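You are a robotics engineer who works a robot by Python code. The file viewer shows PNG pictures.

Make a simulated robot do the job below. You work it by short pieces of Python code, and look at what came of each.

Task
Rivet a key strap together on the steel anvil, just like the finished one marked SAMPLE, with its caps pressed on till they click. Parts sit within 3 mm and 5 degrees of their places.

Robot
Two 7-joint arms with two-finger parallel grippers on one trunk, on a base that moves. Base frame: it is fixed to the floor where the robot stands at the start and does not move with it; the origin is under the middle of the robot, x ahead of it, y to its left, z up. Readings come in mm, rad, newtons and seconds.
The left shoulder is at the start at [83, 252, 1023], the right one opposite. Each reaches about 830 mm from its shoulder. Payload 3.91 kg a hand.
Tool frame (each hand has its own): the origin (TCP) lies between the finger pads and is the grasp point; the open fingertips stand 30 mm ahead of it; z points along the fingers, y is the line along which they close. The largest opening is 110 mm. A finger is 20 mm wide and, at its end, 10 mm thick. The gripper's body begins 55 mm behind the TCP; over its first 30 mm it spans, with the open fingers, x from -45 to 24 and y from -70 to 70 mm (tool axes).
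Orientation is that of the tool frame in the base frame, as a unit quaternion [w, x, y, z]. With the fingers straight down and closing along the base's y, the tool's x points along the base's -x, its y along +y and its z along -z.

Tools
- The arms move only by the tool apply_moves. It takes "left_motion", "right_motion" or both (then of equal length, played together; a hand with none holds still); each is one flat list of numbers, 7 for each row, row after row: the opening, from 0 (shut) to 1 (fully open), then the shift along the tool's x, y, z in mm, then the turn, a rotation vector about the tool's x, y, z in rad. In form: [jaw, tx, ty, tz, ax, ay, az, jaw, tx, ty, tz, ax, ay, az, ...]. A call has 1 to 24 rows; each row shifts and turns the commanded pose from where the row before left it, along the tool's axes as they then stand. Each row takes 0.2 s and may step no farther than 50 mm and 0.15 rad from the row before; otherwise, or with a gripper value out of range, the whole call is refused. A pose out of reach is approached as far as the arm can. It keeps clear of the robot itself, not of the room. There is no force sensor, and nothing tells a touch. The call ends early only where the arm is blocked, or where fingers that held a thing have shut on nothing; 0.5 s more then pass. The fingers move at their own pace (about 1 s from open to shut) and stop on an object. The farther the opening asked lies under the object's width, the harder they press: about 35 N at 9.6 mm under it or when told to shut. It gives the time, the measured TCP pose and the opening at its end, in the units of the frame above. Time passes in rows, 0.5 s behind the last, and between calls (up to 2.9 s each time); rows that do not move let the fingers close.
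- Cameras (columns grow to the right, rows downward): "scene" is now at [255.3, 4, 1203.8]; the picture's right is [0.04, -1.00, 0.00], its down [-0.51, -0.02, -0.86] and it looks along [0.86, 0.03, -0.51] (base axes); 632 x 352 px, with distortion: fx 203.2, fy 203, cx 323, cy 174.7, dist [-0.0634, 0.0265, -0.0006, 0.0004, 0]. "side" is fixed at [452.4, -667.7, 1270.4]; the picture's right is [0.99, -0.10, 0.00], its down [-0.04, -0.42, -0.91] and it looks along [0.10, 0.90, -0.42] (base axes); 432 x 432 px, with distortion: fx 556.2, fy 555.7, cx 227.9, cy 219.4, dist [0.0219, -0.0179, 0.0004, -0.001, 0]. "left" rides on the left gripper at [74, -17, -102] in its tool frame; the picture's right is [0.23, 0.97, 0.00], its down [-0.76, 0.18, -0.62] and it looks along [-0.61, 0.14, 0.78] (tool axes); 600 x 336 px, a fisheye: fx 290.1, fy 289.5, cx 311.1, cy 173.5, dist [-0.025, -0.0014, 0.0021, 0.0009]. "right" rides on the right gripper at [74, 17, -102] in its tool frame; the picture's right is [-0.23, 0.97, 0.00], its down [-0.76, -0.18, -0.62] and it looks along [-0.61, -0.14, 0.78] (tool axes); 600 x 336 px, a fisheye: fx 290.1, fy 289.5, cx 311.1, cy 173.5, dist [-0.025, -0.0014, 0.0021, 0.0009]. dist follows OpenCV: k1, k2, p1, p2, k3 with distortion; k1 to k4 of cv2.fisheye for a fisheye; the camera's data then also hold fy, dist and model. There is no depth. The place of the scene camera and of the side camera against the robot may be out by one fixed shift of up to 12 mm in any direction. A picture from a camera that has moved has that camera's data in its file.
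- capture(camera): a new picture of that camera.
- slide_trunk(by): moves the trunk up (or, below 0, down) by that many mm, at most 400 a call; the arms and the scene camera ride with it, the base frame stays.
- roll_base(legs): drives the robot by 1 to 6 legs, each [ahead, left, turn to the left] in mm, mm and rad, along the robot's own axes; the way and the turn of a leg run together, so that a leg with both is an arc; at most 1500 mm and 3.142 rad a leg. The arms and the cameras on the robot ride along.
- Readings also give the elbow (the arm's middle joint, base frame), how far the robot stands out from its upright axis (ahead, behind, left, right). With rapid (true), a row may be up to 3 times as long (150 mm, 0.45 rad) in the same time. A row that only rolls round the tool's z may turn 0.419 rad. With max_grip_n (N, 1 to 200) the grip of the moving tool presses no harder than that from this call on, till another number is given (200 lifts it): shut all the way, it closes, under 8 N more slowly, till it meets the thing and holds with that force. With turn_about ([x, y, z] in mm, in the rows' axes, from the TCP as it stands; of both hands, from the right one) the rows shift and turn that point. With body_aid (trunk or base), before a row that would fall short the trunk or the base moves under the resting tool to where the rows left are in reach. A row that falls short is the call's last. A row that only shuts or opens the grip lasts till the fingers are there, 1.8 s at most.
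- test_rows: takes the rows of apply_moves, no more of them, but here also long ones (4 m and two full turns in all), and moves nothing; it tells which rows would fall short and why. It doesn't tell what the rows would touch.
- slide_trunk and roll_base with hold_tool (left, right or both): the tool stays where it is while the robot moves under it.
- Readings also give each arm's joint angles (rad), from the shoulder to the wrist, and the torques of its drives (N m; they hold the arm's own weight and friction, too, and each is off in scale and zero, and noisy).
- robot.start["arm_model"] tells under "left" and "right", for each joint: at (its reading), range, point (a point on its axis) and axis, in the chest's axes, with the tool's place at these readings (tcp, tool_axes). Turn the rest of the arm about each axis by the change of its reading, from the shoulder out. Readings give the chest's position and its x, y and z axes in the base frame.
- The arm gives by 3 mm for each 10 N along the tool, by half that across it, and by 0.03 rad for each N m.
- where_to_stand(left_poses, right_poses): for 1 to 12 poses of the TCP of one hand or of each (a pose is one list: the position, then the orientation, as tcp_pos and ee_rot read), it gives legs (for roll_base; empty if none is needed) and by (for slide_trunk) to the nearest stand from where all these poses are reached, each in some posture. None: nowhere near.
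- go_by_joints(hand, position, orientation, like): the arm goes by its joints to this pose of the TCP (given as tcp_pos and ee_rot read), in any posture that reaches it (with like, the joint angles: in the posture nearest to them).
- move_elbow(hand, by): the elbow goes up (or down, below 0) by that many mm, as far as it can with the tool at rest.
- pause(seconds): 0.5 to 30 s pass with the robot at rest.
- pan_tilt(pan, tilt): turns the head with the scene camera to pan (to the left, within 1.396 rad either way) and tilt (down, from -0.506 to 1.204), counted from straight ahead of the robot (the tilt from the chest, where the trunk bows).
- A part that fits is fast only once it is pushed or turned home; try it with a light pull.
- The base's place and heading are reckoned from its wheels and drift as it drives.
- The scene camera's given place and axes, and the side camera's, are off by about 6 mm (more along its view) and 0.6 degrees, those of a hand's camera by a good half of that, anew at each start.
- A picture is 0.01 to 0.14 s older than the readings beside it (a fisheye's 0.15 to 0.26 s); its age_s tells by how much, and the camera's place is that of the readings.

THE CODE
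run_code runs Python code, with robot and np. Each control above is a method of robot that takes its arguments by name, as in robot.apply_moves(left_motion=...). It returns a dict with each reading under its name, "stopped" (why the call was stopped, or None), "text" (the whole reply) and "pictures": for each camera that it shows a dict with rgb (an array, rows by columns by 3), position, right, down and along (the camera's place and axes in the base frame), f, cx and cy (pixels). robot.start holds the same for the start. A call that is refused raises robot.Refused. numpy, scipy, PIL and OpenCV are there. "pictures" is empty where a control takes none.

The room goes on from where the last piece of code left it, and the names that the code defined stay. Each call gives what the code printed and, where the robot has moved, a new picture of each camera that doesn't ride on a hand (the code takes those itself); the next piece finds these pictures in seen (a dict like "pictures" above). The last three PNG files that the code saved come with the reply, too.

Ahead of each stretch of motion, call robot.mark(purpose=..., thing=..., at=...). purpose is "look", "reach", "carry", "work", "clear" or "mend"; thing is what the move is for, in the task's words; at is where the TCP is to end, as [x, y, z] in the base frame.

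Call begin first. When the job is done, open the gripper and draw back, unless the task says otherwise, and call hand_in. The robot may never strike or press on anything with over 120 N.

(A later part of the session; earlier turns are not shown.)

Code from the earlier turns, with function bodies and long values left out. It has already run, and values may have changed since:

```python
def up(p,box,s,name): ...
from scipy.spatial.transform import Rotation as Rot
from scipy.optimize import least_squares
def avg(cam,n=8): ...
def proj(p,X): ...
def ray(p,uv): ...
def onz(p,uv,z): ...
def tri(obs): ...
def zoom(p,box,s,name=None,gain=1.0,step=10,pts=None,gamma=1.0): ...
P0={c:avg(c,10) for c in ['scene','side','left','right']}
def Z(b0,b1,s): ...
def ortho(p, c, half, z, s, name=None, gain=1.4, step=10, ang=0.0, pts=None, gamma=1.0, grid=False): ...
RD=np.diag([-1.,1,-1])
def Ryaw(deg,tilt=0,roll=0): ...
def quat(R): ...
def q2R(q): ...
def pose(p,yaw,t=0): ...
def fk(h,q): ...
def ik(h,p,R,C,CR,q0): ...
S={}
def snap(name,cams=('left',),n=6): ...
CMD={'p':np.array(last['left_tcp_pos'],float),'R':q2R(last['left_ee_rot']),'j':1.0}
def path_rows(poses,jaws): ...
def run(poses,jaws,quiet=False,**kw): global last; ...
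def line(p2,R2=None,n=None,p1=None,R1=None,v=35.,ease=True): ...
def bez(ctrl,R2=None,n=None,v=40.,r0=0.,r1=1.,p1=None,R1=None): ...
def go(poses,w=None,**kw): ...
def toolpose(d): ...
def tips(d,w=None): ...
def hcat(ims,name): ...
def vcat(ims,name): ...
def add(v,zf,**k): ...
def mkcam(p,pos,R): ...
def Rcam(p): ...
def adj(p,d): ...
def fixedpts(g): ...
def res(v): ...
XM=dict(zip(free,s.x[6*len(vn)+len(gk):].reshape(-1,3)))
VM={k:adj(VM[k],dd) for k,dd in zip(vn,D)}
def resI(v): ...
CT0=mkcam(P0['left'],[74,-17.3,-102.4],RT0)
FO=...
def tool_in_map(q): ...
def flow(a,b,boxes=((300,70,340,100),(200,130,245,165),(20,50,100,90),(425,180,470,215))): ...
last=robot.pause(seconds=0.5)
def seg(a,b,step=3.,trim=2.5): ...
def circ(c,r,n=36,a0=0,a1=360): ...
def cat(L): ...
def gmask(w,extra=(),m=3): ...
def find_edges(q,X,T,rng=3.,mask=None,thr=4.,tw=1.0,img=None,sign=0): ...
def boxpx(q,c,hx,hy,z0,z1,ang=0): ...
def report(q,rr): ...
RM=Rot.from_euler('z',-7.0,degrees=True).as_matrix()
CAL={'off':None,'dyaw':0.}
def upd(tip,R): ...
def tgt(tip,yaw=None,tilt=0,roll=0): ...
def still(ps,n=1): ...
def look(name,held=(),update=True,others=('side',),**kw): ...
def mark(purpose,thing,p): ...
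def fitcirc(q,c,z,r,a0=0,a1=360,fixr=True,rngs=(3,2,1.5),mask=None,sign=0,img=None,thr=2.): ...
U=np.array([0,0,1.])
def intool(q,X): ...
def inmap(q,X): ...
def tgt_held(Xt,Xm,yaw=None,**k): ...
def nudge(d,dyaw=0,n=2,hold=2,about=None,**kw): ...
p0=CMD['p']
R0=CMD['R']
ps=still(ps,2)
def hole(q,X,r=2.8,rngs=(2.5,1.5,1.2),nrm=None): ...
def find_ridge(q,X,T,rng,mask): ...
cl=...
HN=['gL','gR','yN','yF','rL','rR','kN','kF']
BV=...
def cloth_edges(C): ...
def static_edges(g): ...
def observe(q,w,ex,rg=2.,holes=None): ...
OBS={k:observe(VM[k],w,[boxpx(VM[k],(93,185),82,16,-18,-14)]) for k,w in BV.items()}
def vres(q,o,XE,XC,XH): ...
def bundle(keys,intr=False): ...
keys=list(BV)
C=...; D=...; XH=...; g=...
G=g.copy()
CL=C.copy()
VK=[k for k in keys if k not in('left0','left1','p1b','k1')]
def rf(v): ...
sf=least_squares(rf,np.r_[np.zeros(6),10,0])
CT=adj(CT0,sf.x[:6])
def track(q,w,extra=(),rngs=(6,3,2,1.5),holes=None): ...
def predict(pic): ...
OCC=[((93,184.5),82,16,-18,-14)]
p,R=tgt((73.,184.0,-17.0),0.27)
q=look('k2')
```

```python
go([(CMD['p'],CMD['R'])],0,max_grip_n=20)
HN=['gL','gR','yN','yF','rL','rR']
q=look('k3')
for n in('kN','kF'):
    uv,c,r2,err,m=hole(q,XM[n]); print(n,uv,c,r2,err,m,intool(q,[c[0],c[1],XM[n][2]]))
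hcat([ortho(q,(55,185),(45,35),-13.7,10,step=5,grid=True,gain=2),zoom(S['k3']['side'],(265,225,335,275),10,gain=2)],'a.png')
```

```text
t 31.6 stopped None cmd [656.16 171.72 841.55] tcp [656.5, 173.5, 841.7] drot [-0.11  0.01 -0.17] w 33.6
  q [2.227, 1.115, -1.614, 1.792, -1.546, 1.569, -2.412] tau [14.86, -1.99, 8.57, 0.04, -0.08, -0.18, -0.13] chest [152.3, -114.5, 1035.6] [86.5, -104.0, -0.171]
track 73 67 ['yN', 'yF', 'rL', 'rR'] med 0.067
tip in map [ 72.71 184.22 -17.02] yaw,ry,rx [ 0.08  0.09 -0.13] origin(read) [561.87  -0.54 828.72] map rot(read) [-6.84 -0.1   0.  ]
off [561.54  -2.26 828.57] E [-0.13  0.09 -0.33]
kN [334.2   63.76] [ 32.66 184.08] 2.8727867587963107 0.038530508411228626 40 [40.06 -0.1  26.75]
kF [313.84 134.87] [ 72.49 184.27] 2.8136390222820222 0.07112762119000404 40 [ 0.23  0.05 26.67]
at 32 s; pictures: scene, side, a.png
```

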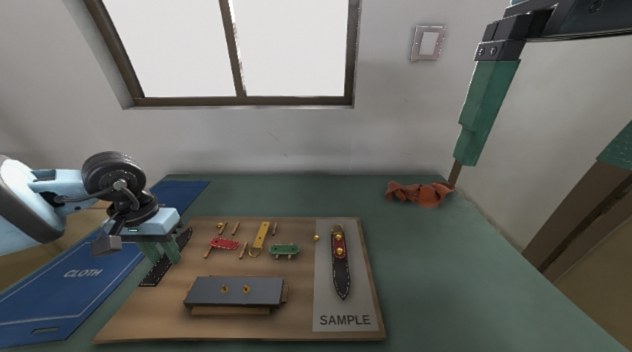

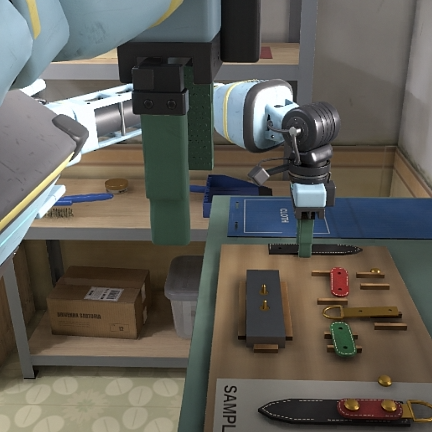

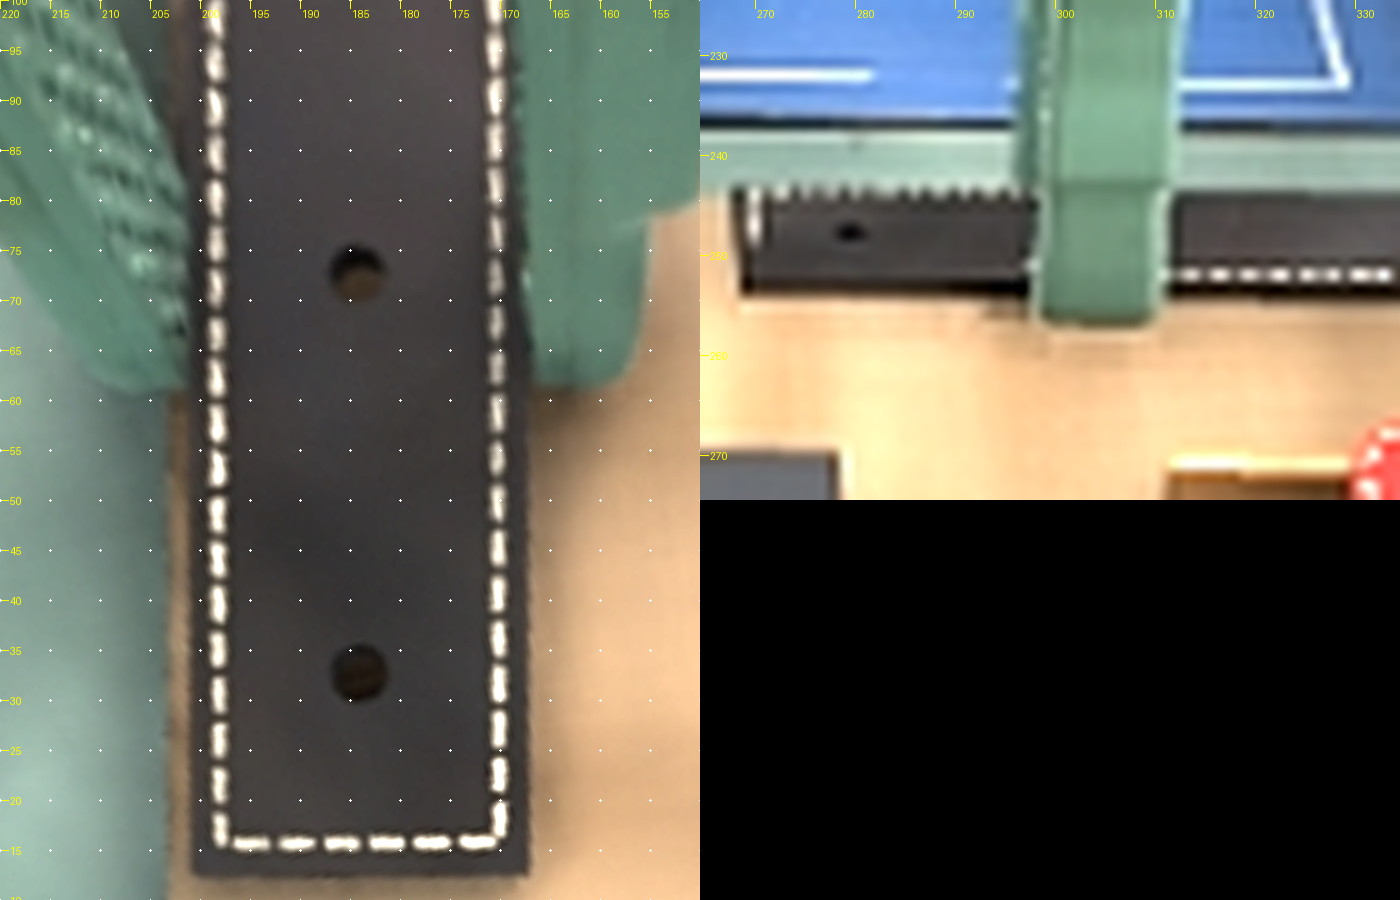

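```python
HA=np.array([40.1,-.1,26.72]);HB=np.array([.17,.05,26.68]);TH=4.1
def heldbox(x0,x1,hy,z0,z1): return [(x,y,z) for x in np.linspace(x0,x1,6) for y in(-hy,hy) for z in(z0,z1)]
HELD=[heldbox(-100,61,17.5,26,31)];OCC=[]
p,R=tgt_held((HA+HB)/2+[0,0,TH],(0,0,19.5),89.8)
mark('carry','black strap onto the posts',p-19*U)
p0=CMD['p']
ps=line(p0+10*U,n=2,ease=False)
ps+=bez([p0+90*U,p+55*U,p+5*U],R,p1=ps[-1][0],r0=.04,r1=.97)
ps+=line(p,R,n=2,p1=ps[-1][0],R1=R)
ps=still(ps,2)
print(len(ps),np.array([RM.T@(a-30*U-CAL['off']) for a,b in ps]).round(0).tolist())
t=robot.test_rows(left_motion=path_rows(ps,[0]*len(ps)))['text'];print(t)
assert t.startswith('every')
go(ps)
q=look('k4',HELD)
def heldholes(q,Hs):
    # hole centres measured in a frame fixed to the tool (z up)
    qt=mkcam(q,RD@CT['position'],RD@Rcam(CT)); out=[]
    for H in Hs:
        uv,c,r2,err,m=hole(qt,RD@H); X=RD@np.array([c[0],c[1],-H[2]]); out.append(X); print('  hole in tool',X,'r',round(r2,2),round(err,2),m,'in map',inmap(q,X))
    return out
heldholes(q,[HA,HB])
zoom(q,(0,0,600,336),2.6,'b.png',step=20,gain=1.3,pts=S['k4']['e'])
hcat([zoom(q,(290,40,370,150),7,gain=2.2),zoom(S['k4']['side'],(225,240,305,325),9,gain=2)],'a.png')
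```

```text
22 [[73.0, 184.0, -12.0], [73.0, 184.0, -7.0], [72.0, 184.0, 1.0], [71.0, 181.0, 11.0], [69.0, 176.0, 22.0], [65.0, 167.0, 32.0], [60.0, 155.0, 41.0], [54.0, 141.0, 48.0], [47.0, 126.0, 53.0], [40.0, 110.0, 57.0], [33.0, 94.0, 59.0], [26.0, 78.0, 59.0], [19.0, 62.0, 57.0], [13.0, 48.0, 53.0], [7.0, 36.0, 48.0], [3.0, 27.0, 41.0], [1.0, 21.0, 33.0], [0.0, 20.0, 25.0], [0.0, 20.0, 23.0], [0.0, 20.0, 20.0], [0.0, 20.0, 20.0], [0.0, 20.0, 20.0]]
every row is in reach
t 36.1 stopped None cmd [564.04  17.72 878.82] tcp [564.5, 17.3, 879.0] drot [-0.01 -0.16  0.14] w 33.6
  q [2.367, 0.848, -1.653, 2.093, -1.429, 1.562, -0.278] tau [14.57, -1.78, 8.04, -0.28, -0.07, -0.26, -0.15] chest [152.3, -114.5, 1035.5] [86.5, -104.0, -0.171]
track 63 0 ['yN', 'yF', 'rL', 'rR'] med 0.114
tip in map [-0.36 19.78 21.39] yaw,ry,rx [90.02 -0.12 -0.26] origin(read) [562.54  -2.38 827.61] map rot(read) [-6.75 -0.07  0.26]
off [561.99  -1.96 827.43] E [-0.26 -0.12 -0.11]
  hole in tool [40.   -0.05 26.72] r 2.92 0.09 38 in map [ -0.31 -20.2   24.86]
  hole in tool [ 0.62 -0.11 26.68] r 3.33 0.07 21 in map [-0.26 19.18 24.72]
at 36 s; pictures: scene, side, b.png, a.png
```

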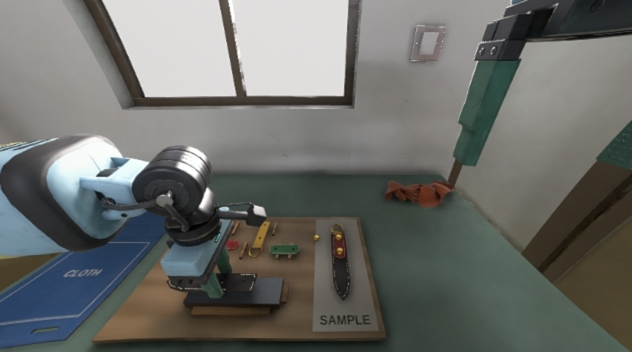

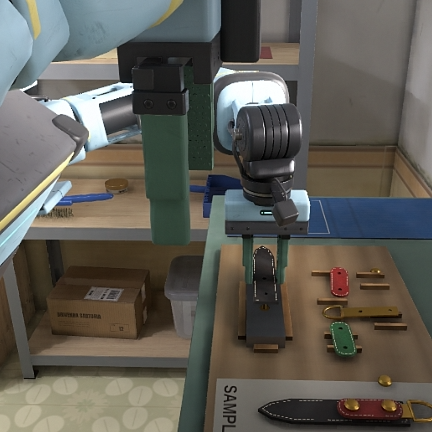

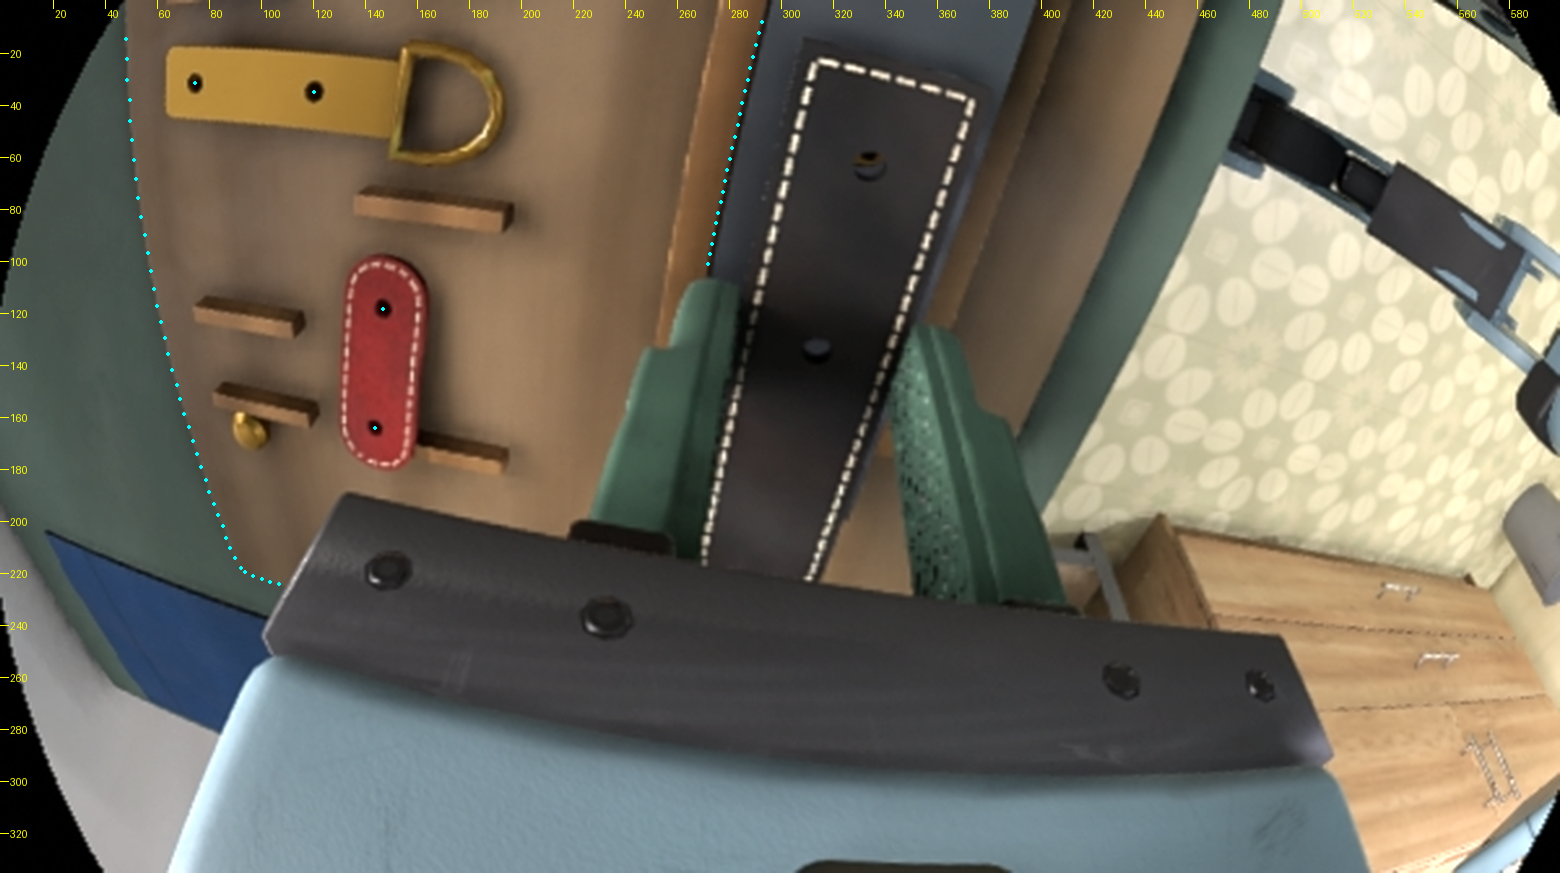

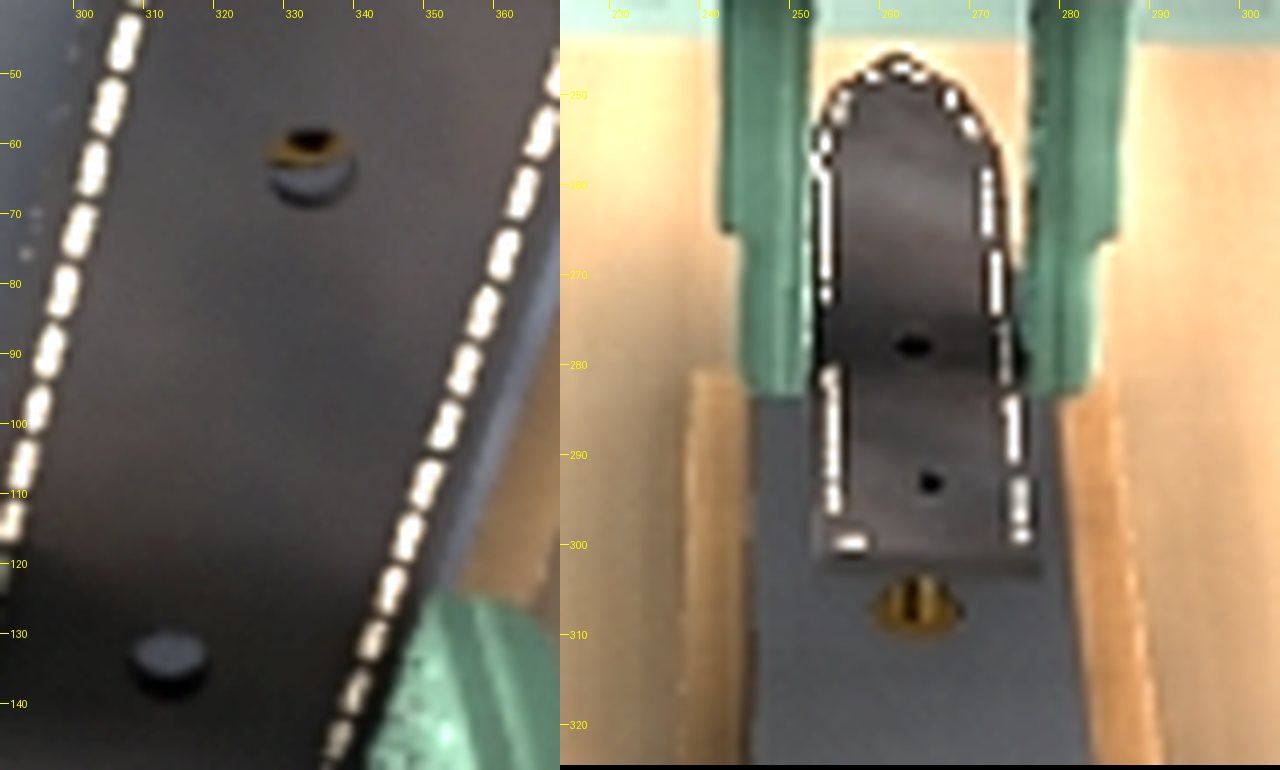

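```python
pts=np.vstack([proj(q,circ((0,y,z),r,24)[0]) for y in(-20,20) for z,r in((14.3,1.5),(0.2,6.5))])
hcat([zoom(q,(315,40,355,80),18,gain=2.2,pts=pts),ortho(q,(0,10),(80,60),0,6,grid=True,gain=2)],'a.png')
hcat([ortho(VM[k],(135,10),(75,125),-10,3.1,grid=True) for k in('left1','k4')],'b.png')
hcat([ortho(VM[k],(135,10),(75,125),-10,3.1,grid=True) for k in('p2a','k1')],'c.png')
```

```text
at 36 s; pictures: a.png, b.png, c.png
```

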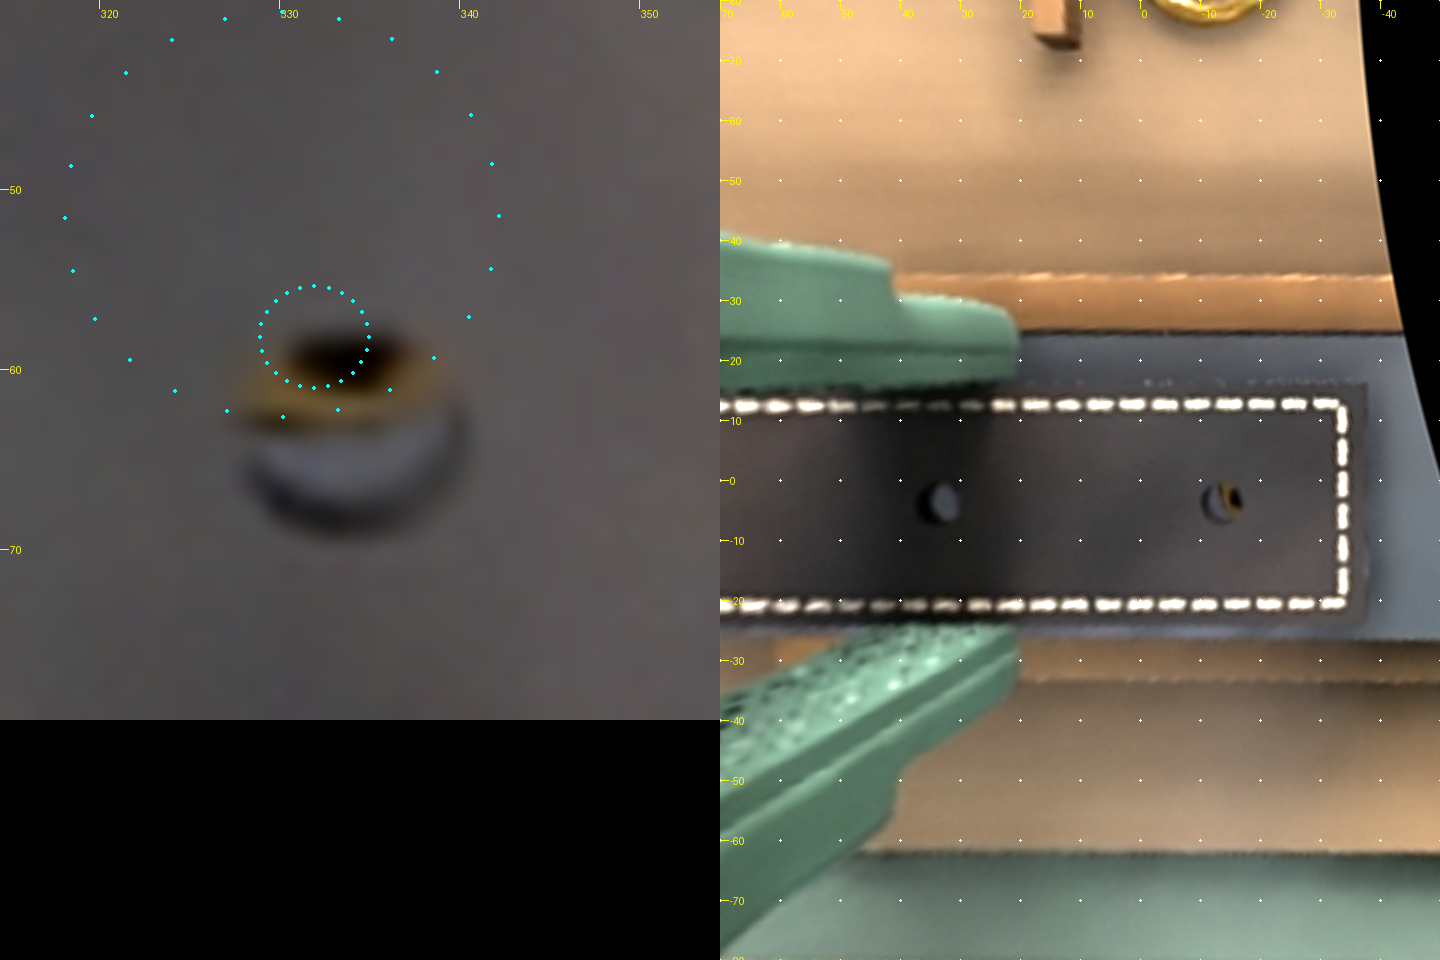

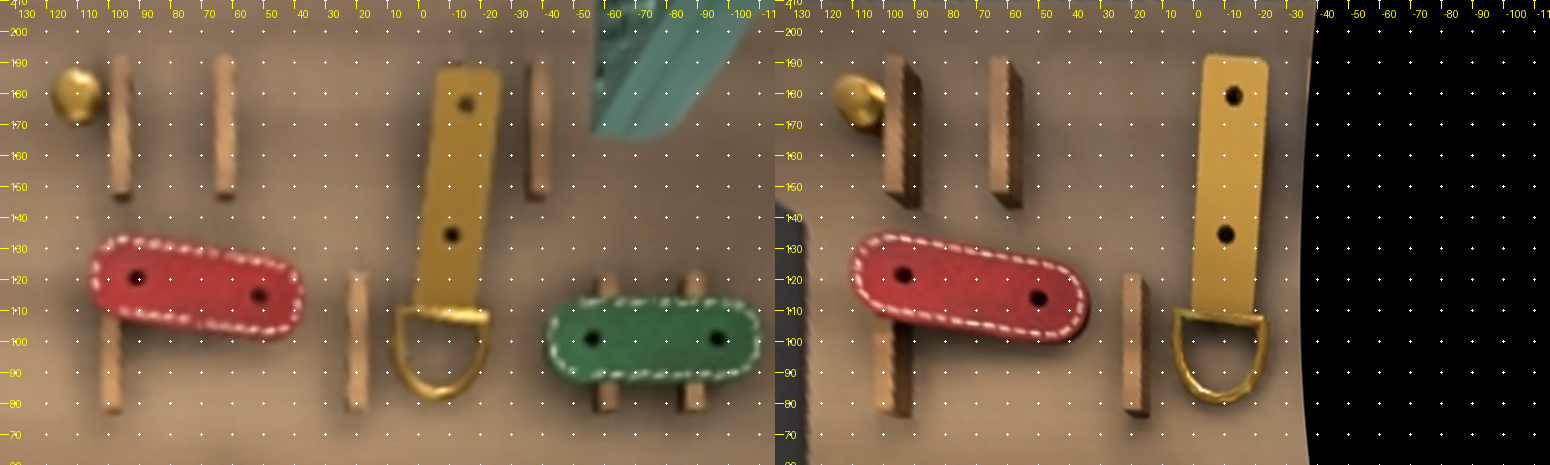

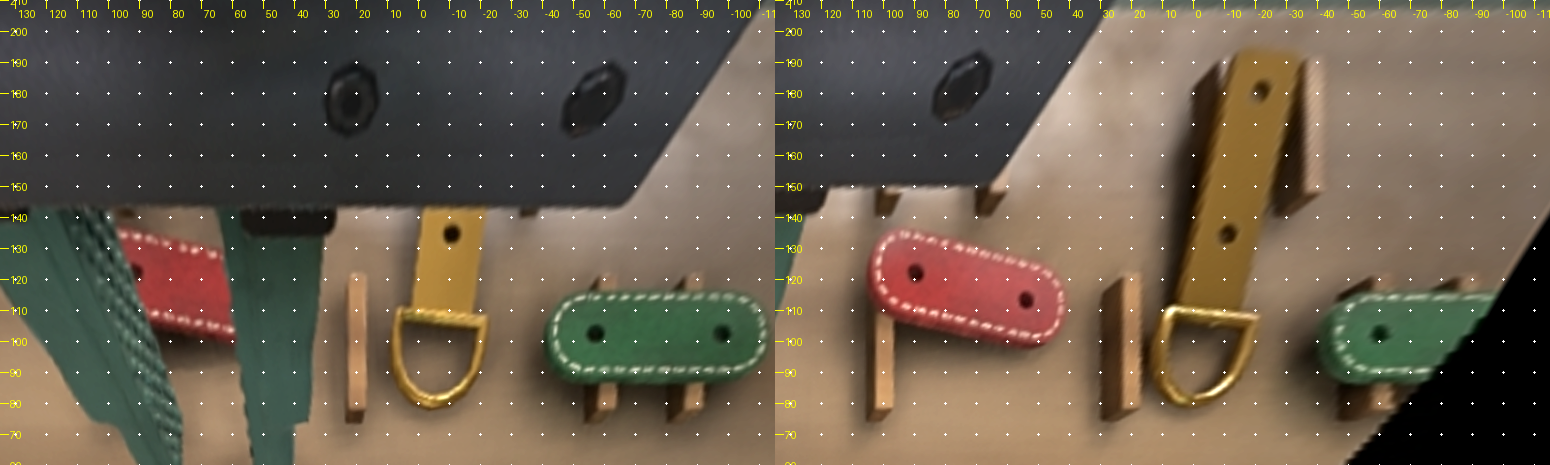

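```python
def heldbox(x0,x1,hy,z0,z1):
    xs=np.linspace(x0,x1,7)
    return [[(x,y,z) for x in (a,b) for y in(-hy,hy) for z in(z0,z1)] for a,b in zip(xs[:-1],xs[1:])]
HELD=heldbox(-100,61,17,26.5,31)
q=look('k4',HELD)
for nm,(a,b) in dict(near=((-25.06,-40,0),(-25.06,5,0)),far=((25.06,-40,0),(25.06,15,0)),board=((-69.7,-40,-17.86),(-69.7,50,-17.86))).items():
    X,T=seg(a,b,5); e,n,ok=find_edges(q,X,T,4); print(nm,np.array([onz(q,u,a[2])[0] for u in e]),ok.sum())
pts=np.vstack([proj(q,circ((0,y,z),r,24)[0]) for y in(-20,20) for z,r in((14.3,1.5),(0.2,6.5))])
hcat([zoom(q,(315,40,355,80),15,gain=2.2,pts=pts),zoom(q,(255,0,420,120),6,gain=2,pts=S['k4']['e'])],'a.png')
print(inmap(q,[HA,HB]))
print(flow(S['k3']['side']['rgb'],S['k4']['side']['rgb'],((235,315,300,360),)),flow(P0['side']['rgb'],S['k4']['side']['rgb'],((235,315,300,360),)))
```

```text
track 77 0 ['yN', 'yF', 'rL', 'rR'] med 0.095
tip in map [ 0.31 19.58 19.74] yaw,ry,rx [90.2  -0.36 -0.08] origin(read) [561.89  -2.1  829.26] map rot(read) [-6.94  0.18  0.12]
off [561.35  -1.68 829.08] E [-0.08 -0.36  0.07]
near [-25.12 -25.04 -24.97 -25.02 -22.96 -22.96 -22.94 -22.96 -22.92] 9
far [25.91 24.79 25.86 24.72 25.89 25.9  25.82 25.97 25.95 25.92 25.98] 11
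board [-69.32 -69.38 -69.16 -69.21 -69.19 -69.15 -69.3  -69.39 -69.25 -69.37 -69.4  -69.29 -69.16 -69.19 -69.41 -69.19 -69.16 -69.36] 18
[[  0.53 -20.52  23.08]
 [  0.24  19.41  23.06]]
[ 0.06 -0.12] [ 0.04 -0.09]
at 36 s; pictures: a.png
```

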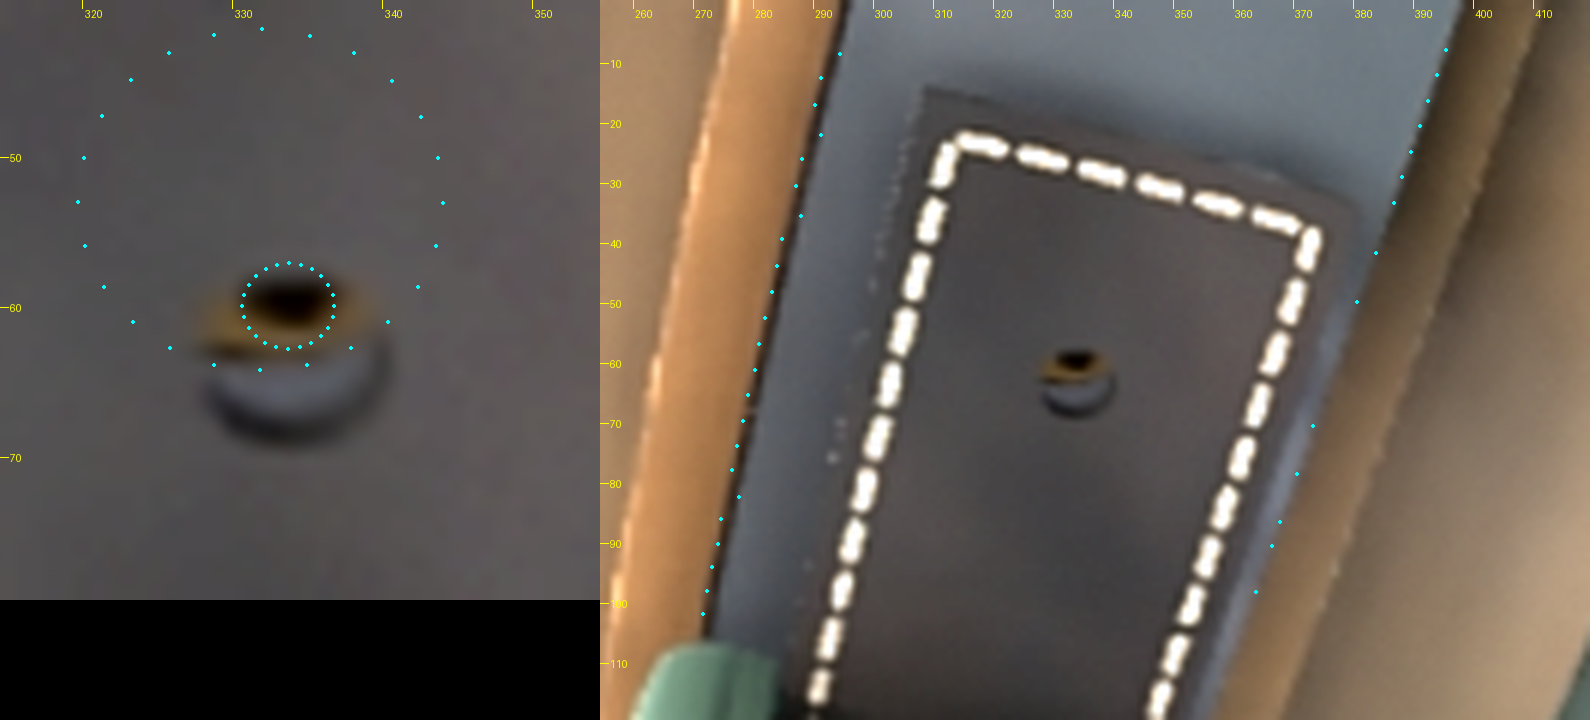

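```python
for k in ('left0','p1a','p1c','p1e','p1f','p2c'):
    F=fixedpts(G); X,T=seg((-69.6,-60,-17.86),(-69.6,120,-17.86),4)
    e,n,ok=find_edges(VM[k],X,T,1.5,gmask(20),sign=-1);e2,n,ok2=find_edges(VM[k],X,T,1.5,gmask(20),sign=1)
    print(k,VM[k]['position'][0].round(),ok.sum(),ok2.sum(),[np.median([onz(VM[k],u,-17.86)[0] for u in ee[oo]]).round(2) for ee,oo in((e,ok),(e2,ok2)) if oo.sum()>5])
```

```text
left0 -141.0 16 0 [np.float64(-69.72)]
p1a -123.0 44 0 [np.float64(-69.76)]
p1c -112.0 44 0 [np.float64(-69.62)]
p1e -112.0 44 0 [np.float64(-69.67)]
p1f -70.0 28 0 [np.float64(-69.88)]
p2c -71.0 18 0 [np.float64(-69.94)]
at 36 s; pictures: none, as the robot has not moved
```

```python
G[2]=-69.8
def static_edges(g):
    F={k:np.array(v,float) for k,v in fixedpts(g).items()};L=[]
    for a,b,n in(('anvNL','anvFL',20),('anvFL','anvFR',80),('anvFR','anvNR',20),('anvNR','anvNL',80),('bNL','bFL',56),('bFL','bFR',70),('bFR','bNR',25),('papN','papF',50),('papF','papFR',12),('papFR','papNR',25),('papNR','papN',20),('bNR','bNL',80)):
        l=np.linalg.norm(F[b]-F[a]); L.append((F[a]+np.linspace(2.5/l,1-2.5/l,n)[:,None]*(F[b]-F[a]),np.tile((F[b]-F[a])/l,(n,1))))
    return L
_observe=observe
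def observe(q,w,ex,rg=2.,holes=None):
    o=_observe(q,w,ex,rg,holes); e,n,ok=o['e']; X,T=cat(static_edges(G)); M=gmask(w,ex)
    im=q['rgb'].astype(float); im=(im[...,2]-.47*im[...,0])[...,None]
    e[:200],n[:200],ok[:200]=find_edges(q,X[:200],T[:200],rg,M,thr=3,img=im,sign=1)
    if q['position'][0]<-66: ok[-80:]=False
    return o
q=look('k4',HELD)
pts=np.vstack([proj(q,circ((0,y,z),r,24)[0]) for y in(-20,20) for z,r in((14.3,1.5),(0.2,6.5))])
hcat([zoom(q,(315,40,355,80),15,gain=2.2,pts=pts),zoom(q,(255,0,420,120),6,gain=2,pts=S['k4']['e'])],'a.png')
print(inmap(q,[HA,HB]))
```

```text
track 59 0 ['yN', 'yF', 'rL', 'rR'] med 0.081
tip in map [ 0.23 19.68 20.26] yaw,ry,rx [90.13 -0.25 -0.15] origin(read) [561.96  -2.21 828.74] map rot(read) [-6.86  0.07  0.17]
off [561.41  -1.79 828.56] E [-0.15 -0.25  0.  ]
[[  0.41 -20.41  23.65]
 [  0.17  19.52  23.58]]
at 36 s; pictures: a.png
```

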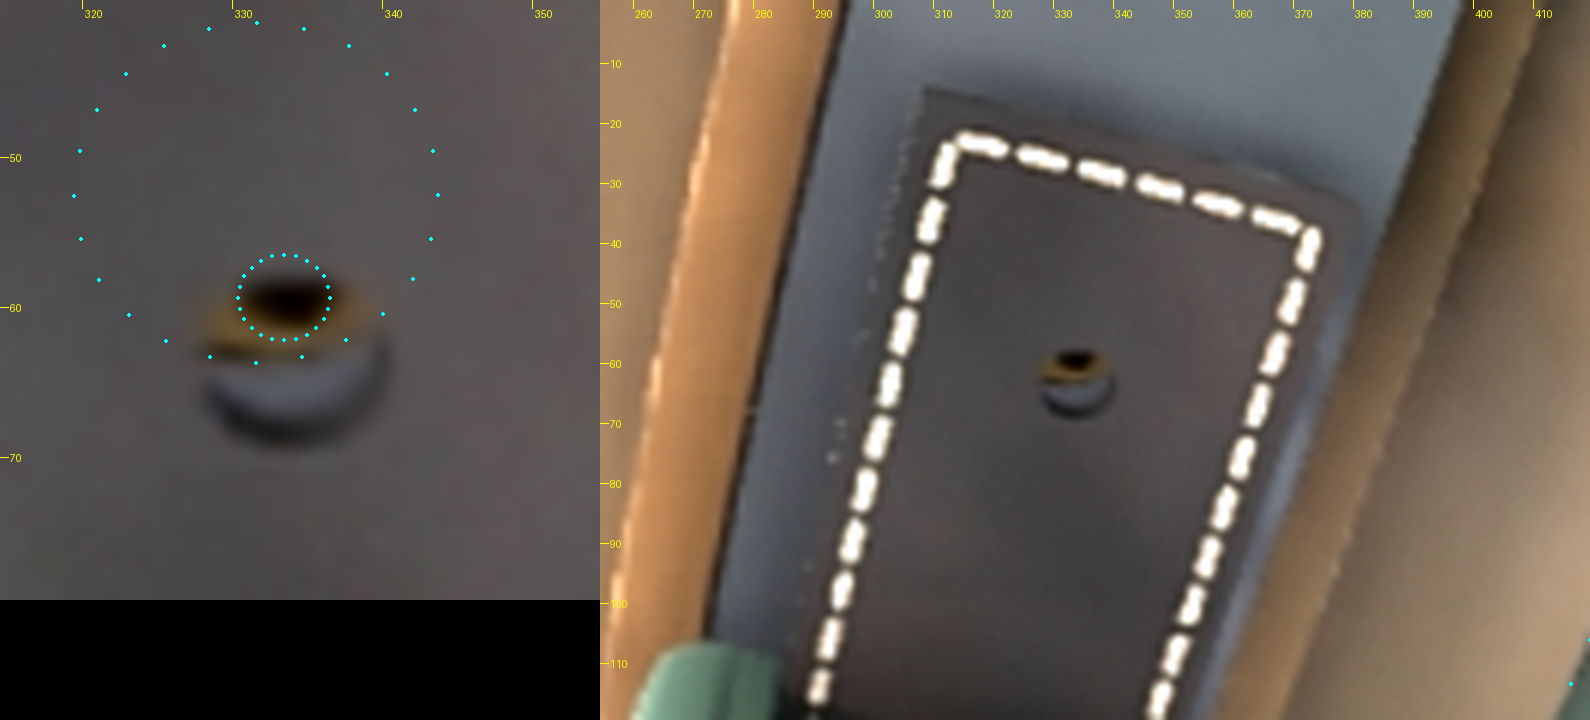

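```python
def observe(q,w,ex,rg=2.,holes=None):
    o=_observe(q,w,ex,rg,holes); e,n,ok=o['e']; X,T=cat(static_edges(G)); M=gmask(w,ex)
    im=q['rgb'].astype(float); im=(im[...,2]-.47*im[...,0])[...,None]
    e[:200],n[:200],ok[:200]=find_edges(q,X[:200],T[:200],rg,M,thr=3,img=im,sign=-1)
    if q['position'][0]<-66: ok[-80:]=False
    return o
q=look('k4',HELD)
def err(q,A=None,B=None):
    a,b=inmap(q,[HA if A is None else A,HB if B is None else B]); m=(a+b)/2; yaw=np.degrees(np.arctan2(b[1]-a[1],b[0]-a[0]))-90
    print('holes',a,b,'mid',m,'yaw err',round(yaw,2),'underside',round(m[2]-TH,2)); return m,yaw
m,yaw=err(q)
assert abs(m[0])<1 and abs(m[1])<1
nudge((-m[0],-m[1],15.3-(m[2]-TH)),-yaw,n=2,about=(HA+HB)/2)
q=look('k5',HELD); m,yaw=err(q)
def postpts(q): return np.vstack([proj(q,circ((0,y,z),r,16)[0]) for y in(-20,20) for z,r in((14.3,1.5),)])
hcat([zoom(q,(315,45,355,85),15,gain=2.5,pts=postpts(q)),zoom(q,(295,115,335,155),15,gain=3,pts=postpts(q))],'a.png')
```

```text
track 105 0 ['yN', 'yF', 'rL', 'rR'] med 0.112
tip in map [ 0.55 19.39 20.47] yaw,ry,rx [90.25 -0.12 -0.06] origin(read) [561.68  -1.88 828.53] map rot(read) [-6.99 -0.05  0.06]
off [561.13  -1.46 828.35] E [-0.06 -0.12  0.12]
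holes [  0.82 -20.7   23.79] [ 0.49 19.22 23.79] mid [ 0.65 -0.74 23.79] yaw err 0.47 underside 19.69
t 37.0 stopped None cmd [563.64  18.51 874.43] tcp [565.2, 18.8, 874.4] drot [ 0.15 -0.17  0.04] w 33.6
  q [2.358, 0.85, -1.656, 2.094, -1.44, 1.557, -0.288] tau [15.28, -3.17, 7.85, -0.52, -0.14, -0.27, -0.07] chest [153.1, -114.9, 1034.0] [86.5, -104.0, -0.171]
track 134 0 ['yN', 'yF', 'rL', 'rR'] med 0.111
tip in map [ 0.71 20.51 16.74] yaw,ry,rx [89.71 -0.14 -0.05] origin(read) [562.09  -1.39 827.66] map rot(read) [-7.   -0.04  0.22]
off [560.44  -1.76 827.69] E [-0.05 -0.14  0.04]
holes [  0.59 -19.59  20.06] [ 0.65 20.35 20.06] mid [ 0.62  0.38 20.06] yaw err -0.08 underside 15.96
at 37 s; pictures: scene, side, a.png
```

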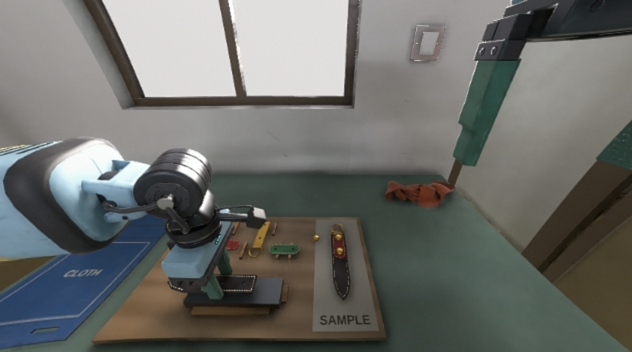

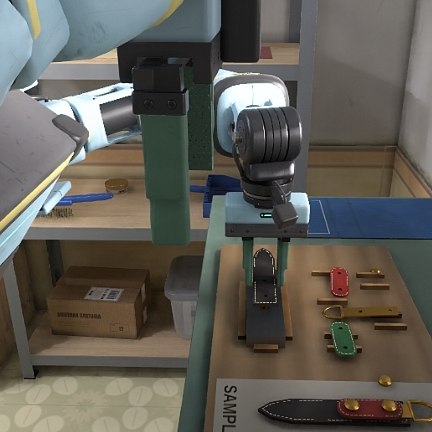

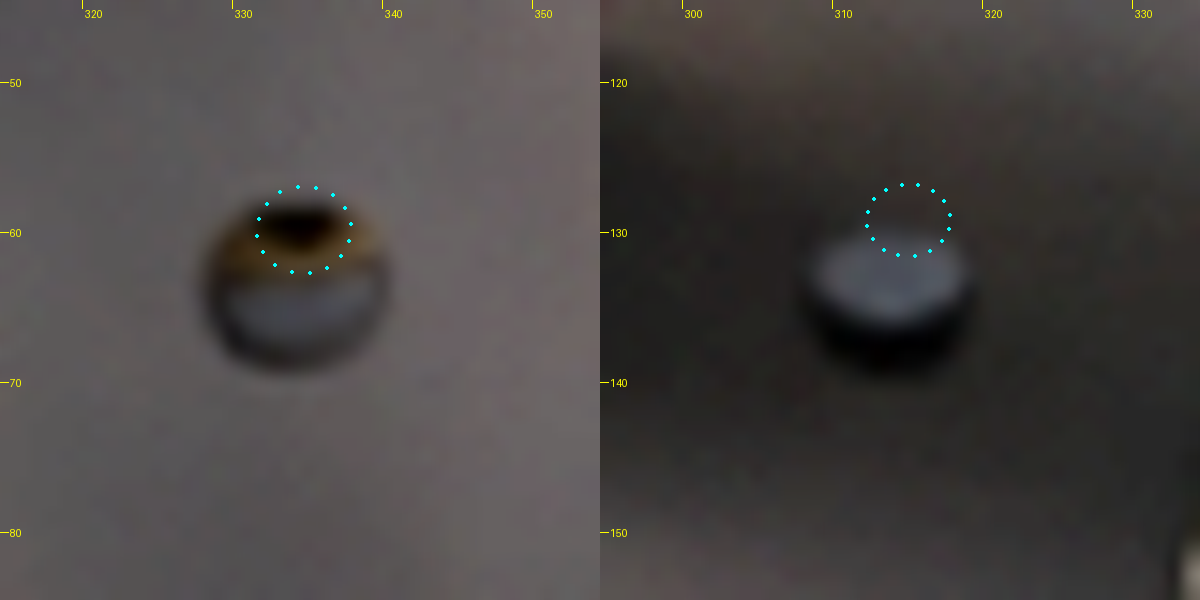

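```python
p0=CMD['p'];R=CMD['R']
go(still([(p0+RM@[-.65,-.6,-.6],R),(p0+RM@[-.65,-.6,-2],R),(p0+RM@[-.65,-.6,-3.4],R)],2))
q=look('k6',HELD); m,yaw=err(q)
hcat([zoom(q,(315,45,355,85),15,gain=2.5,pts=postpts(q)),zoom(q,(295,115,335,155),15,gain=3,pts=postpts(q))],'a.png')
```

```text
t 38.1 stopped None cmd [562.92  18.   871.03] tcp [564.3, 19.0, 871.0] drot [ 0.08 -0.09  0.04] w 33.6
  q [2.351, 0.852, -1.66, 2.1, -1.447, 1.552, -0.283] tau [14.5, -2.15, 8.25, -0.4, -0.04, -0.24, -0.05] chest [153.1, -114.9, 1034.0] [86.5, -104.0, -0.171]
track 130 0 ['yN', 'yF', 'rL', 'rR'] med 0.127
tip in map [-0.36 20.09 12.96] yaw,ry,rx [89.72 -0.14 -0.04] origin(read) [562.25  -0.95 828.04] map rot(read) [-7.02  0.05  0.13]
off [560.83  -1.99 828.07] E [-0.04 -0.14  0.06]
holes [ -0.46 -20.01  16.27] [-0.42 19.92 16.28] mid [-0.44 -0.04 16.27] yaw err -0.06 underside 12.17
at 38 s; pictures: scene, side, a.png
```

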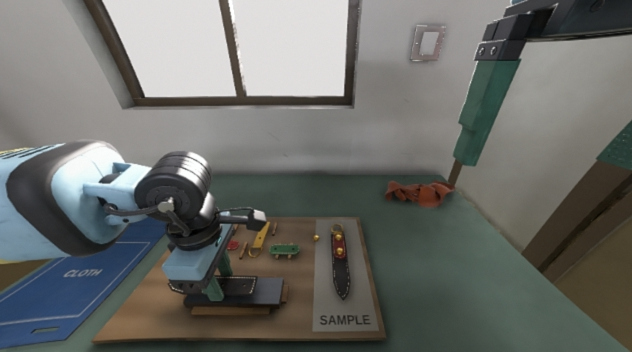

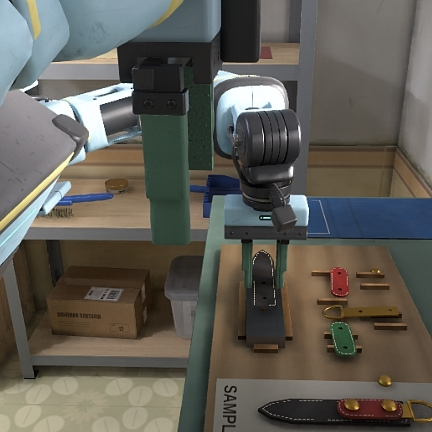

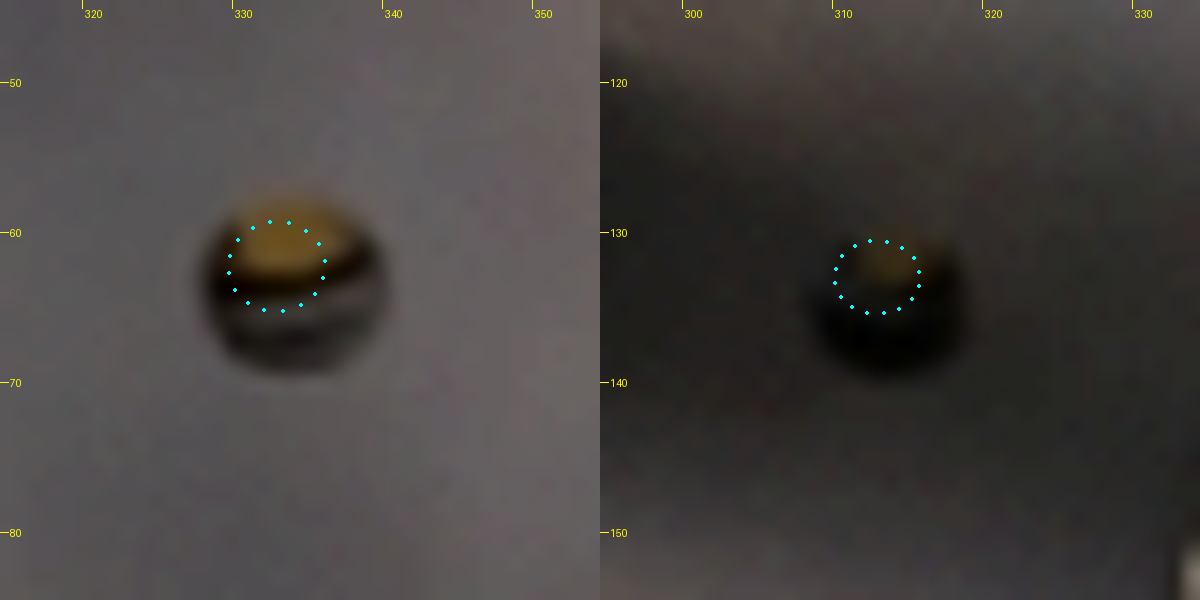

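```python
p0=CMD['p'];R=CMD['R']
go(still([(p0+RM@[.2,-.8,-.5],R),(p0+RM@[.2,-.8,-2.5],R),(p0+RM@[.2,-.8,-5],R)],2))
q=look('k7',HELD); m,yaw=err(q)
hcat([zoom(q,(315,45,355,85),15,gain=2.5,pts=postpts(q)),zoom(q,(295,115,335,155),15,gain=3,pts=postpts(q))],'a.png')
zoom(q,(0,0,600,336),2.6,'b.png',step=20,gain=1.3,pts=S['k7']['e'])
```

```text
t 39.2 stopped None cmd [563.02  17.18 866.03] tcp [564.1, 17.3, 867.3] drot [ 0.08 -0.09  0.04] w 33.6
  q [2.342, 0.848, -1.663, 2.101, -1.459, 1.545, -0.279] tau [14.7, -2.21, 8.17, -0.27, -0.04, -0.24, -0.05] chest [153.1, -114.9, 1034.1] [86.5, -104.0, -0.171]
track 130 0 ['yN', 'yF', 'rL', 'rR'] med 0.139
tip in map [-0.26 19.13  7.62] yaw,ry,rx [89.68 -0.13 -0.1 ] origin(read) [562.07  -1.68 829.68] map rot(read) [-6.98  0.03  0.19]
off [560.95  -1.85 828.41] E [-0.1  -0.13  0.02]
holes [ -0.39 -20.96  10.97] [-0.32 18.97 10.94] mid [-0.36 -1.   10.96] yaw err -0.1 underside 6.86
at 39 s; pictures: scene, side, a.png, b.png
```

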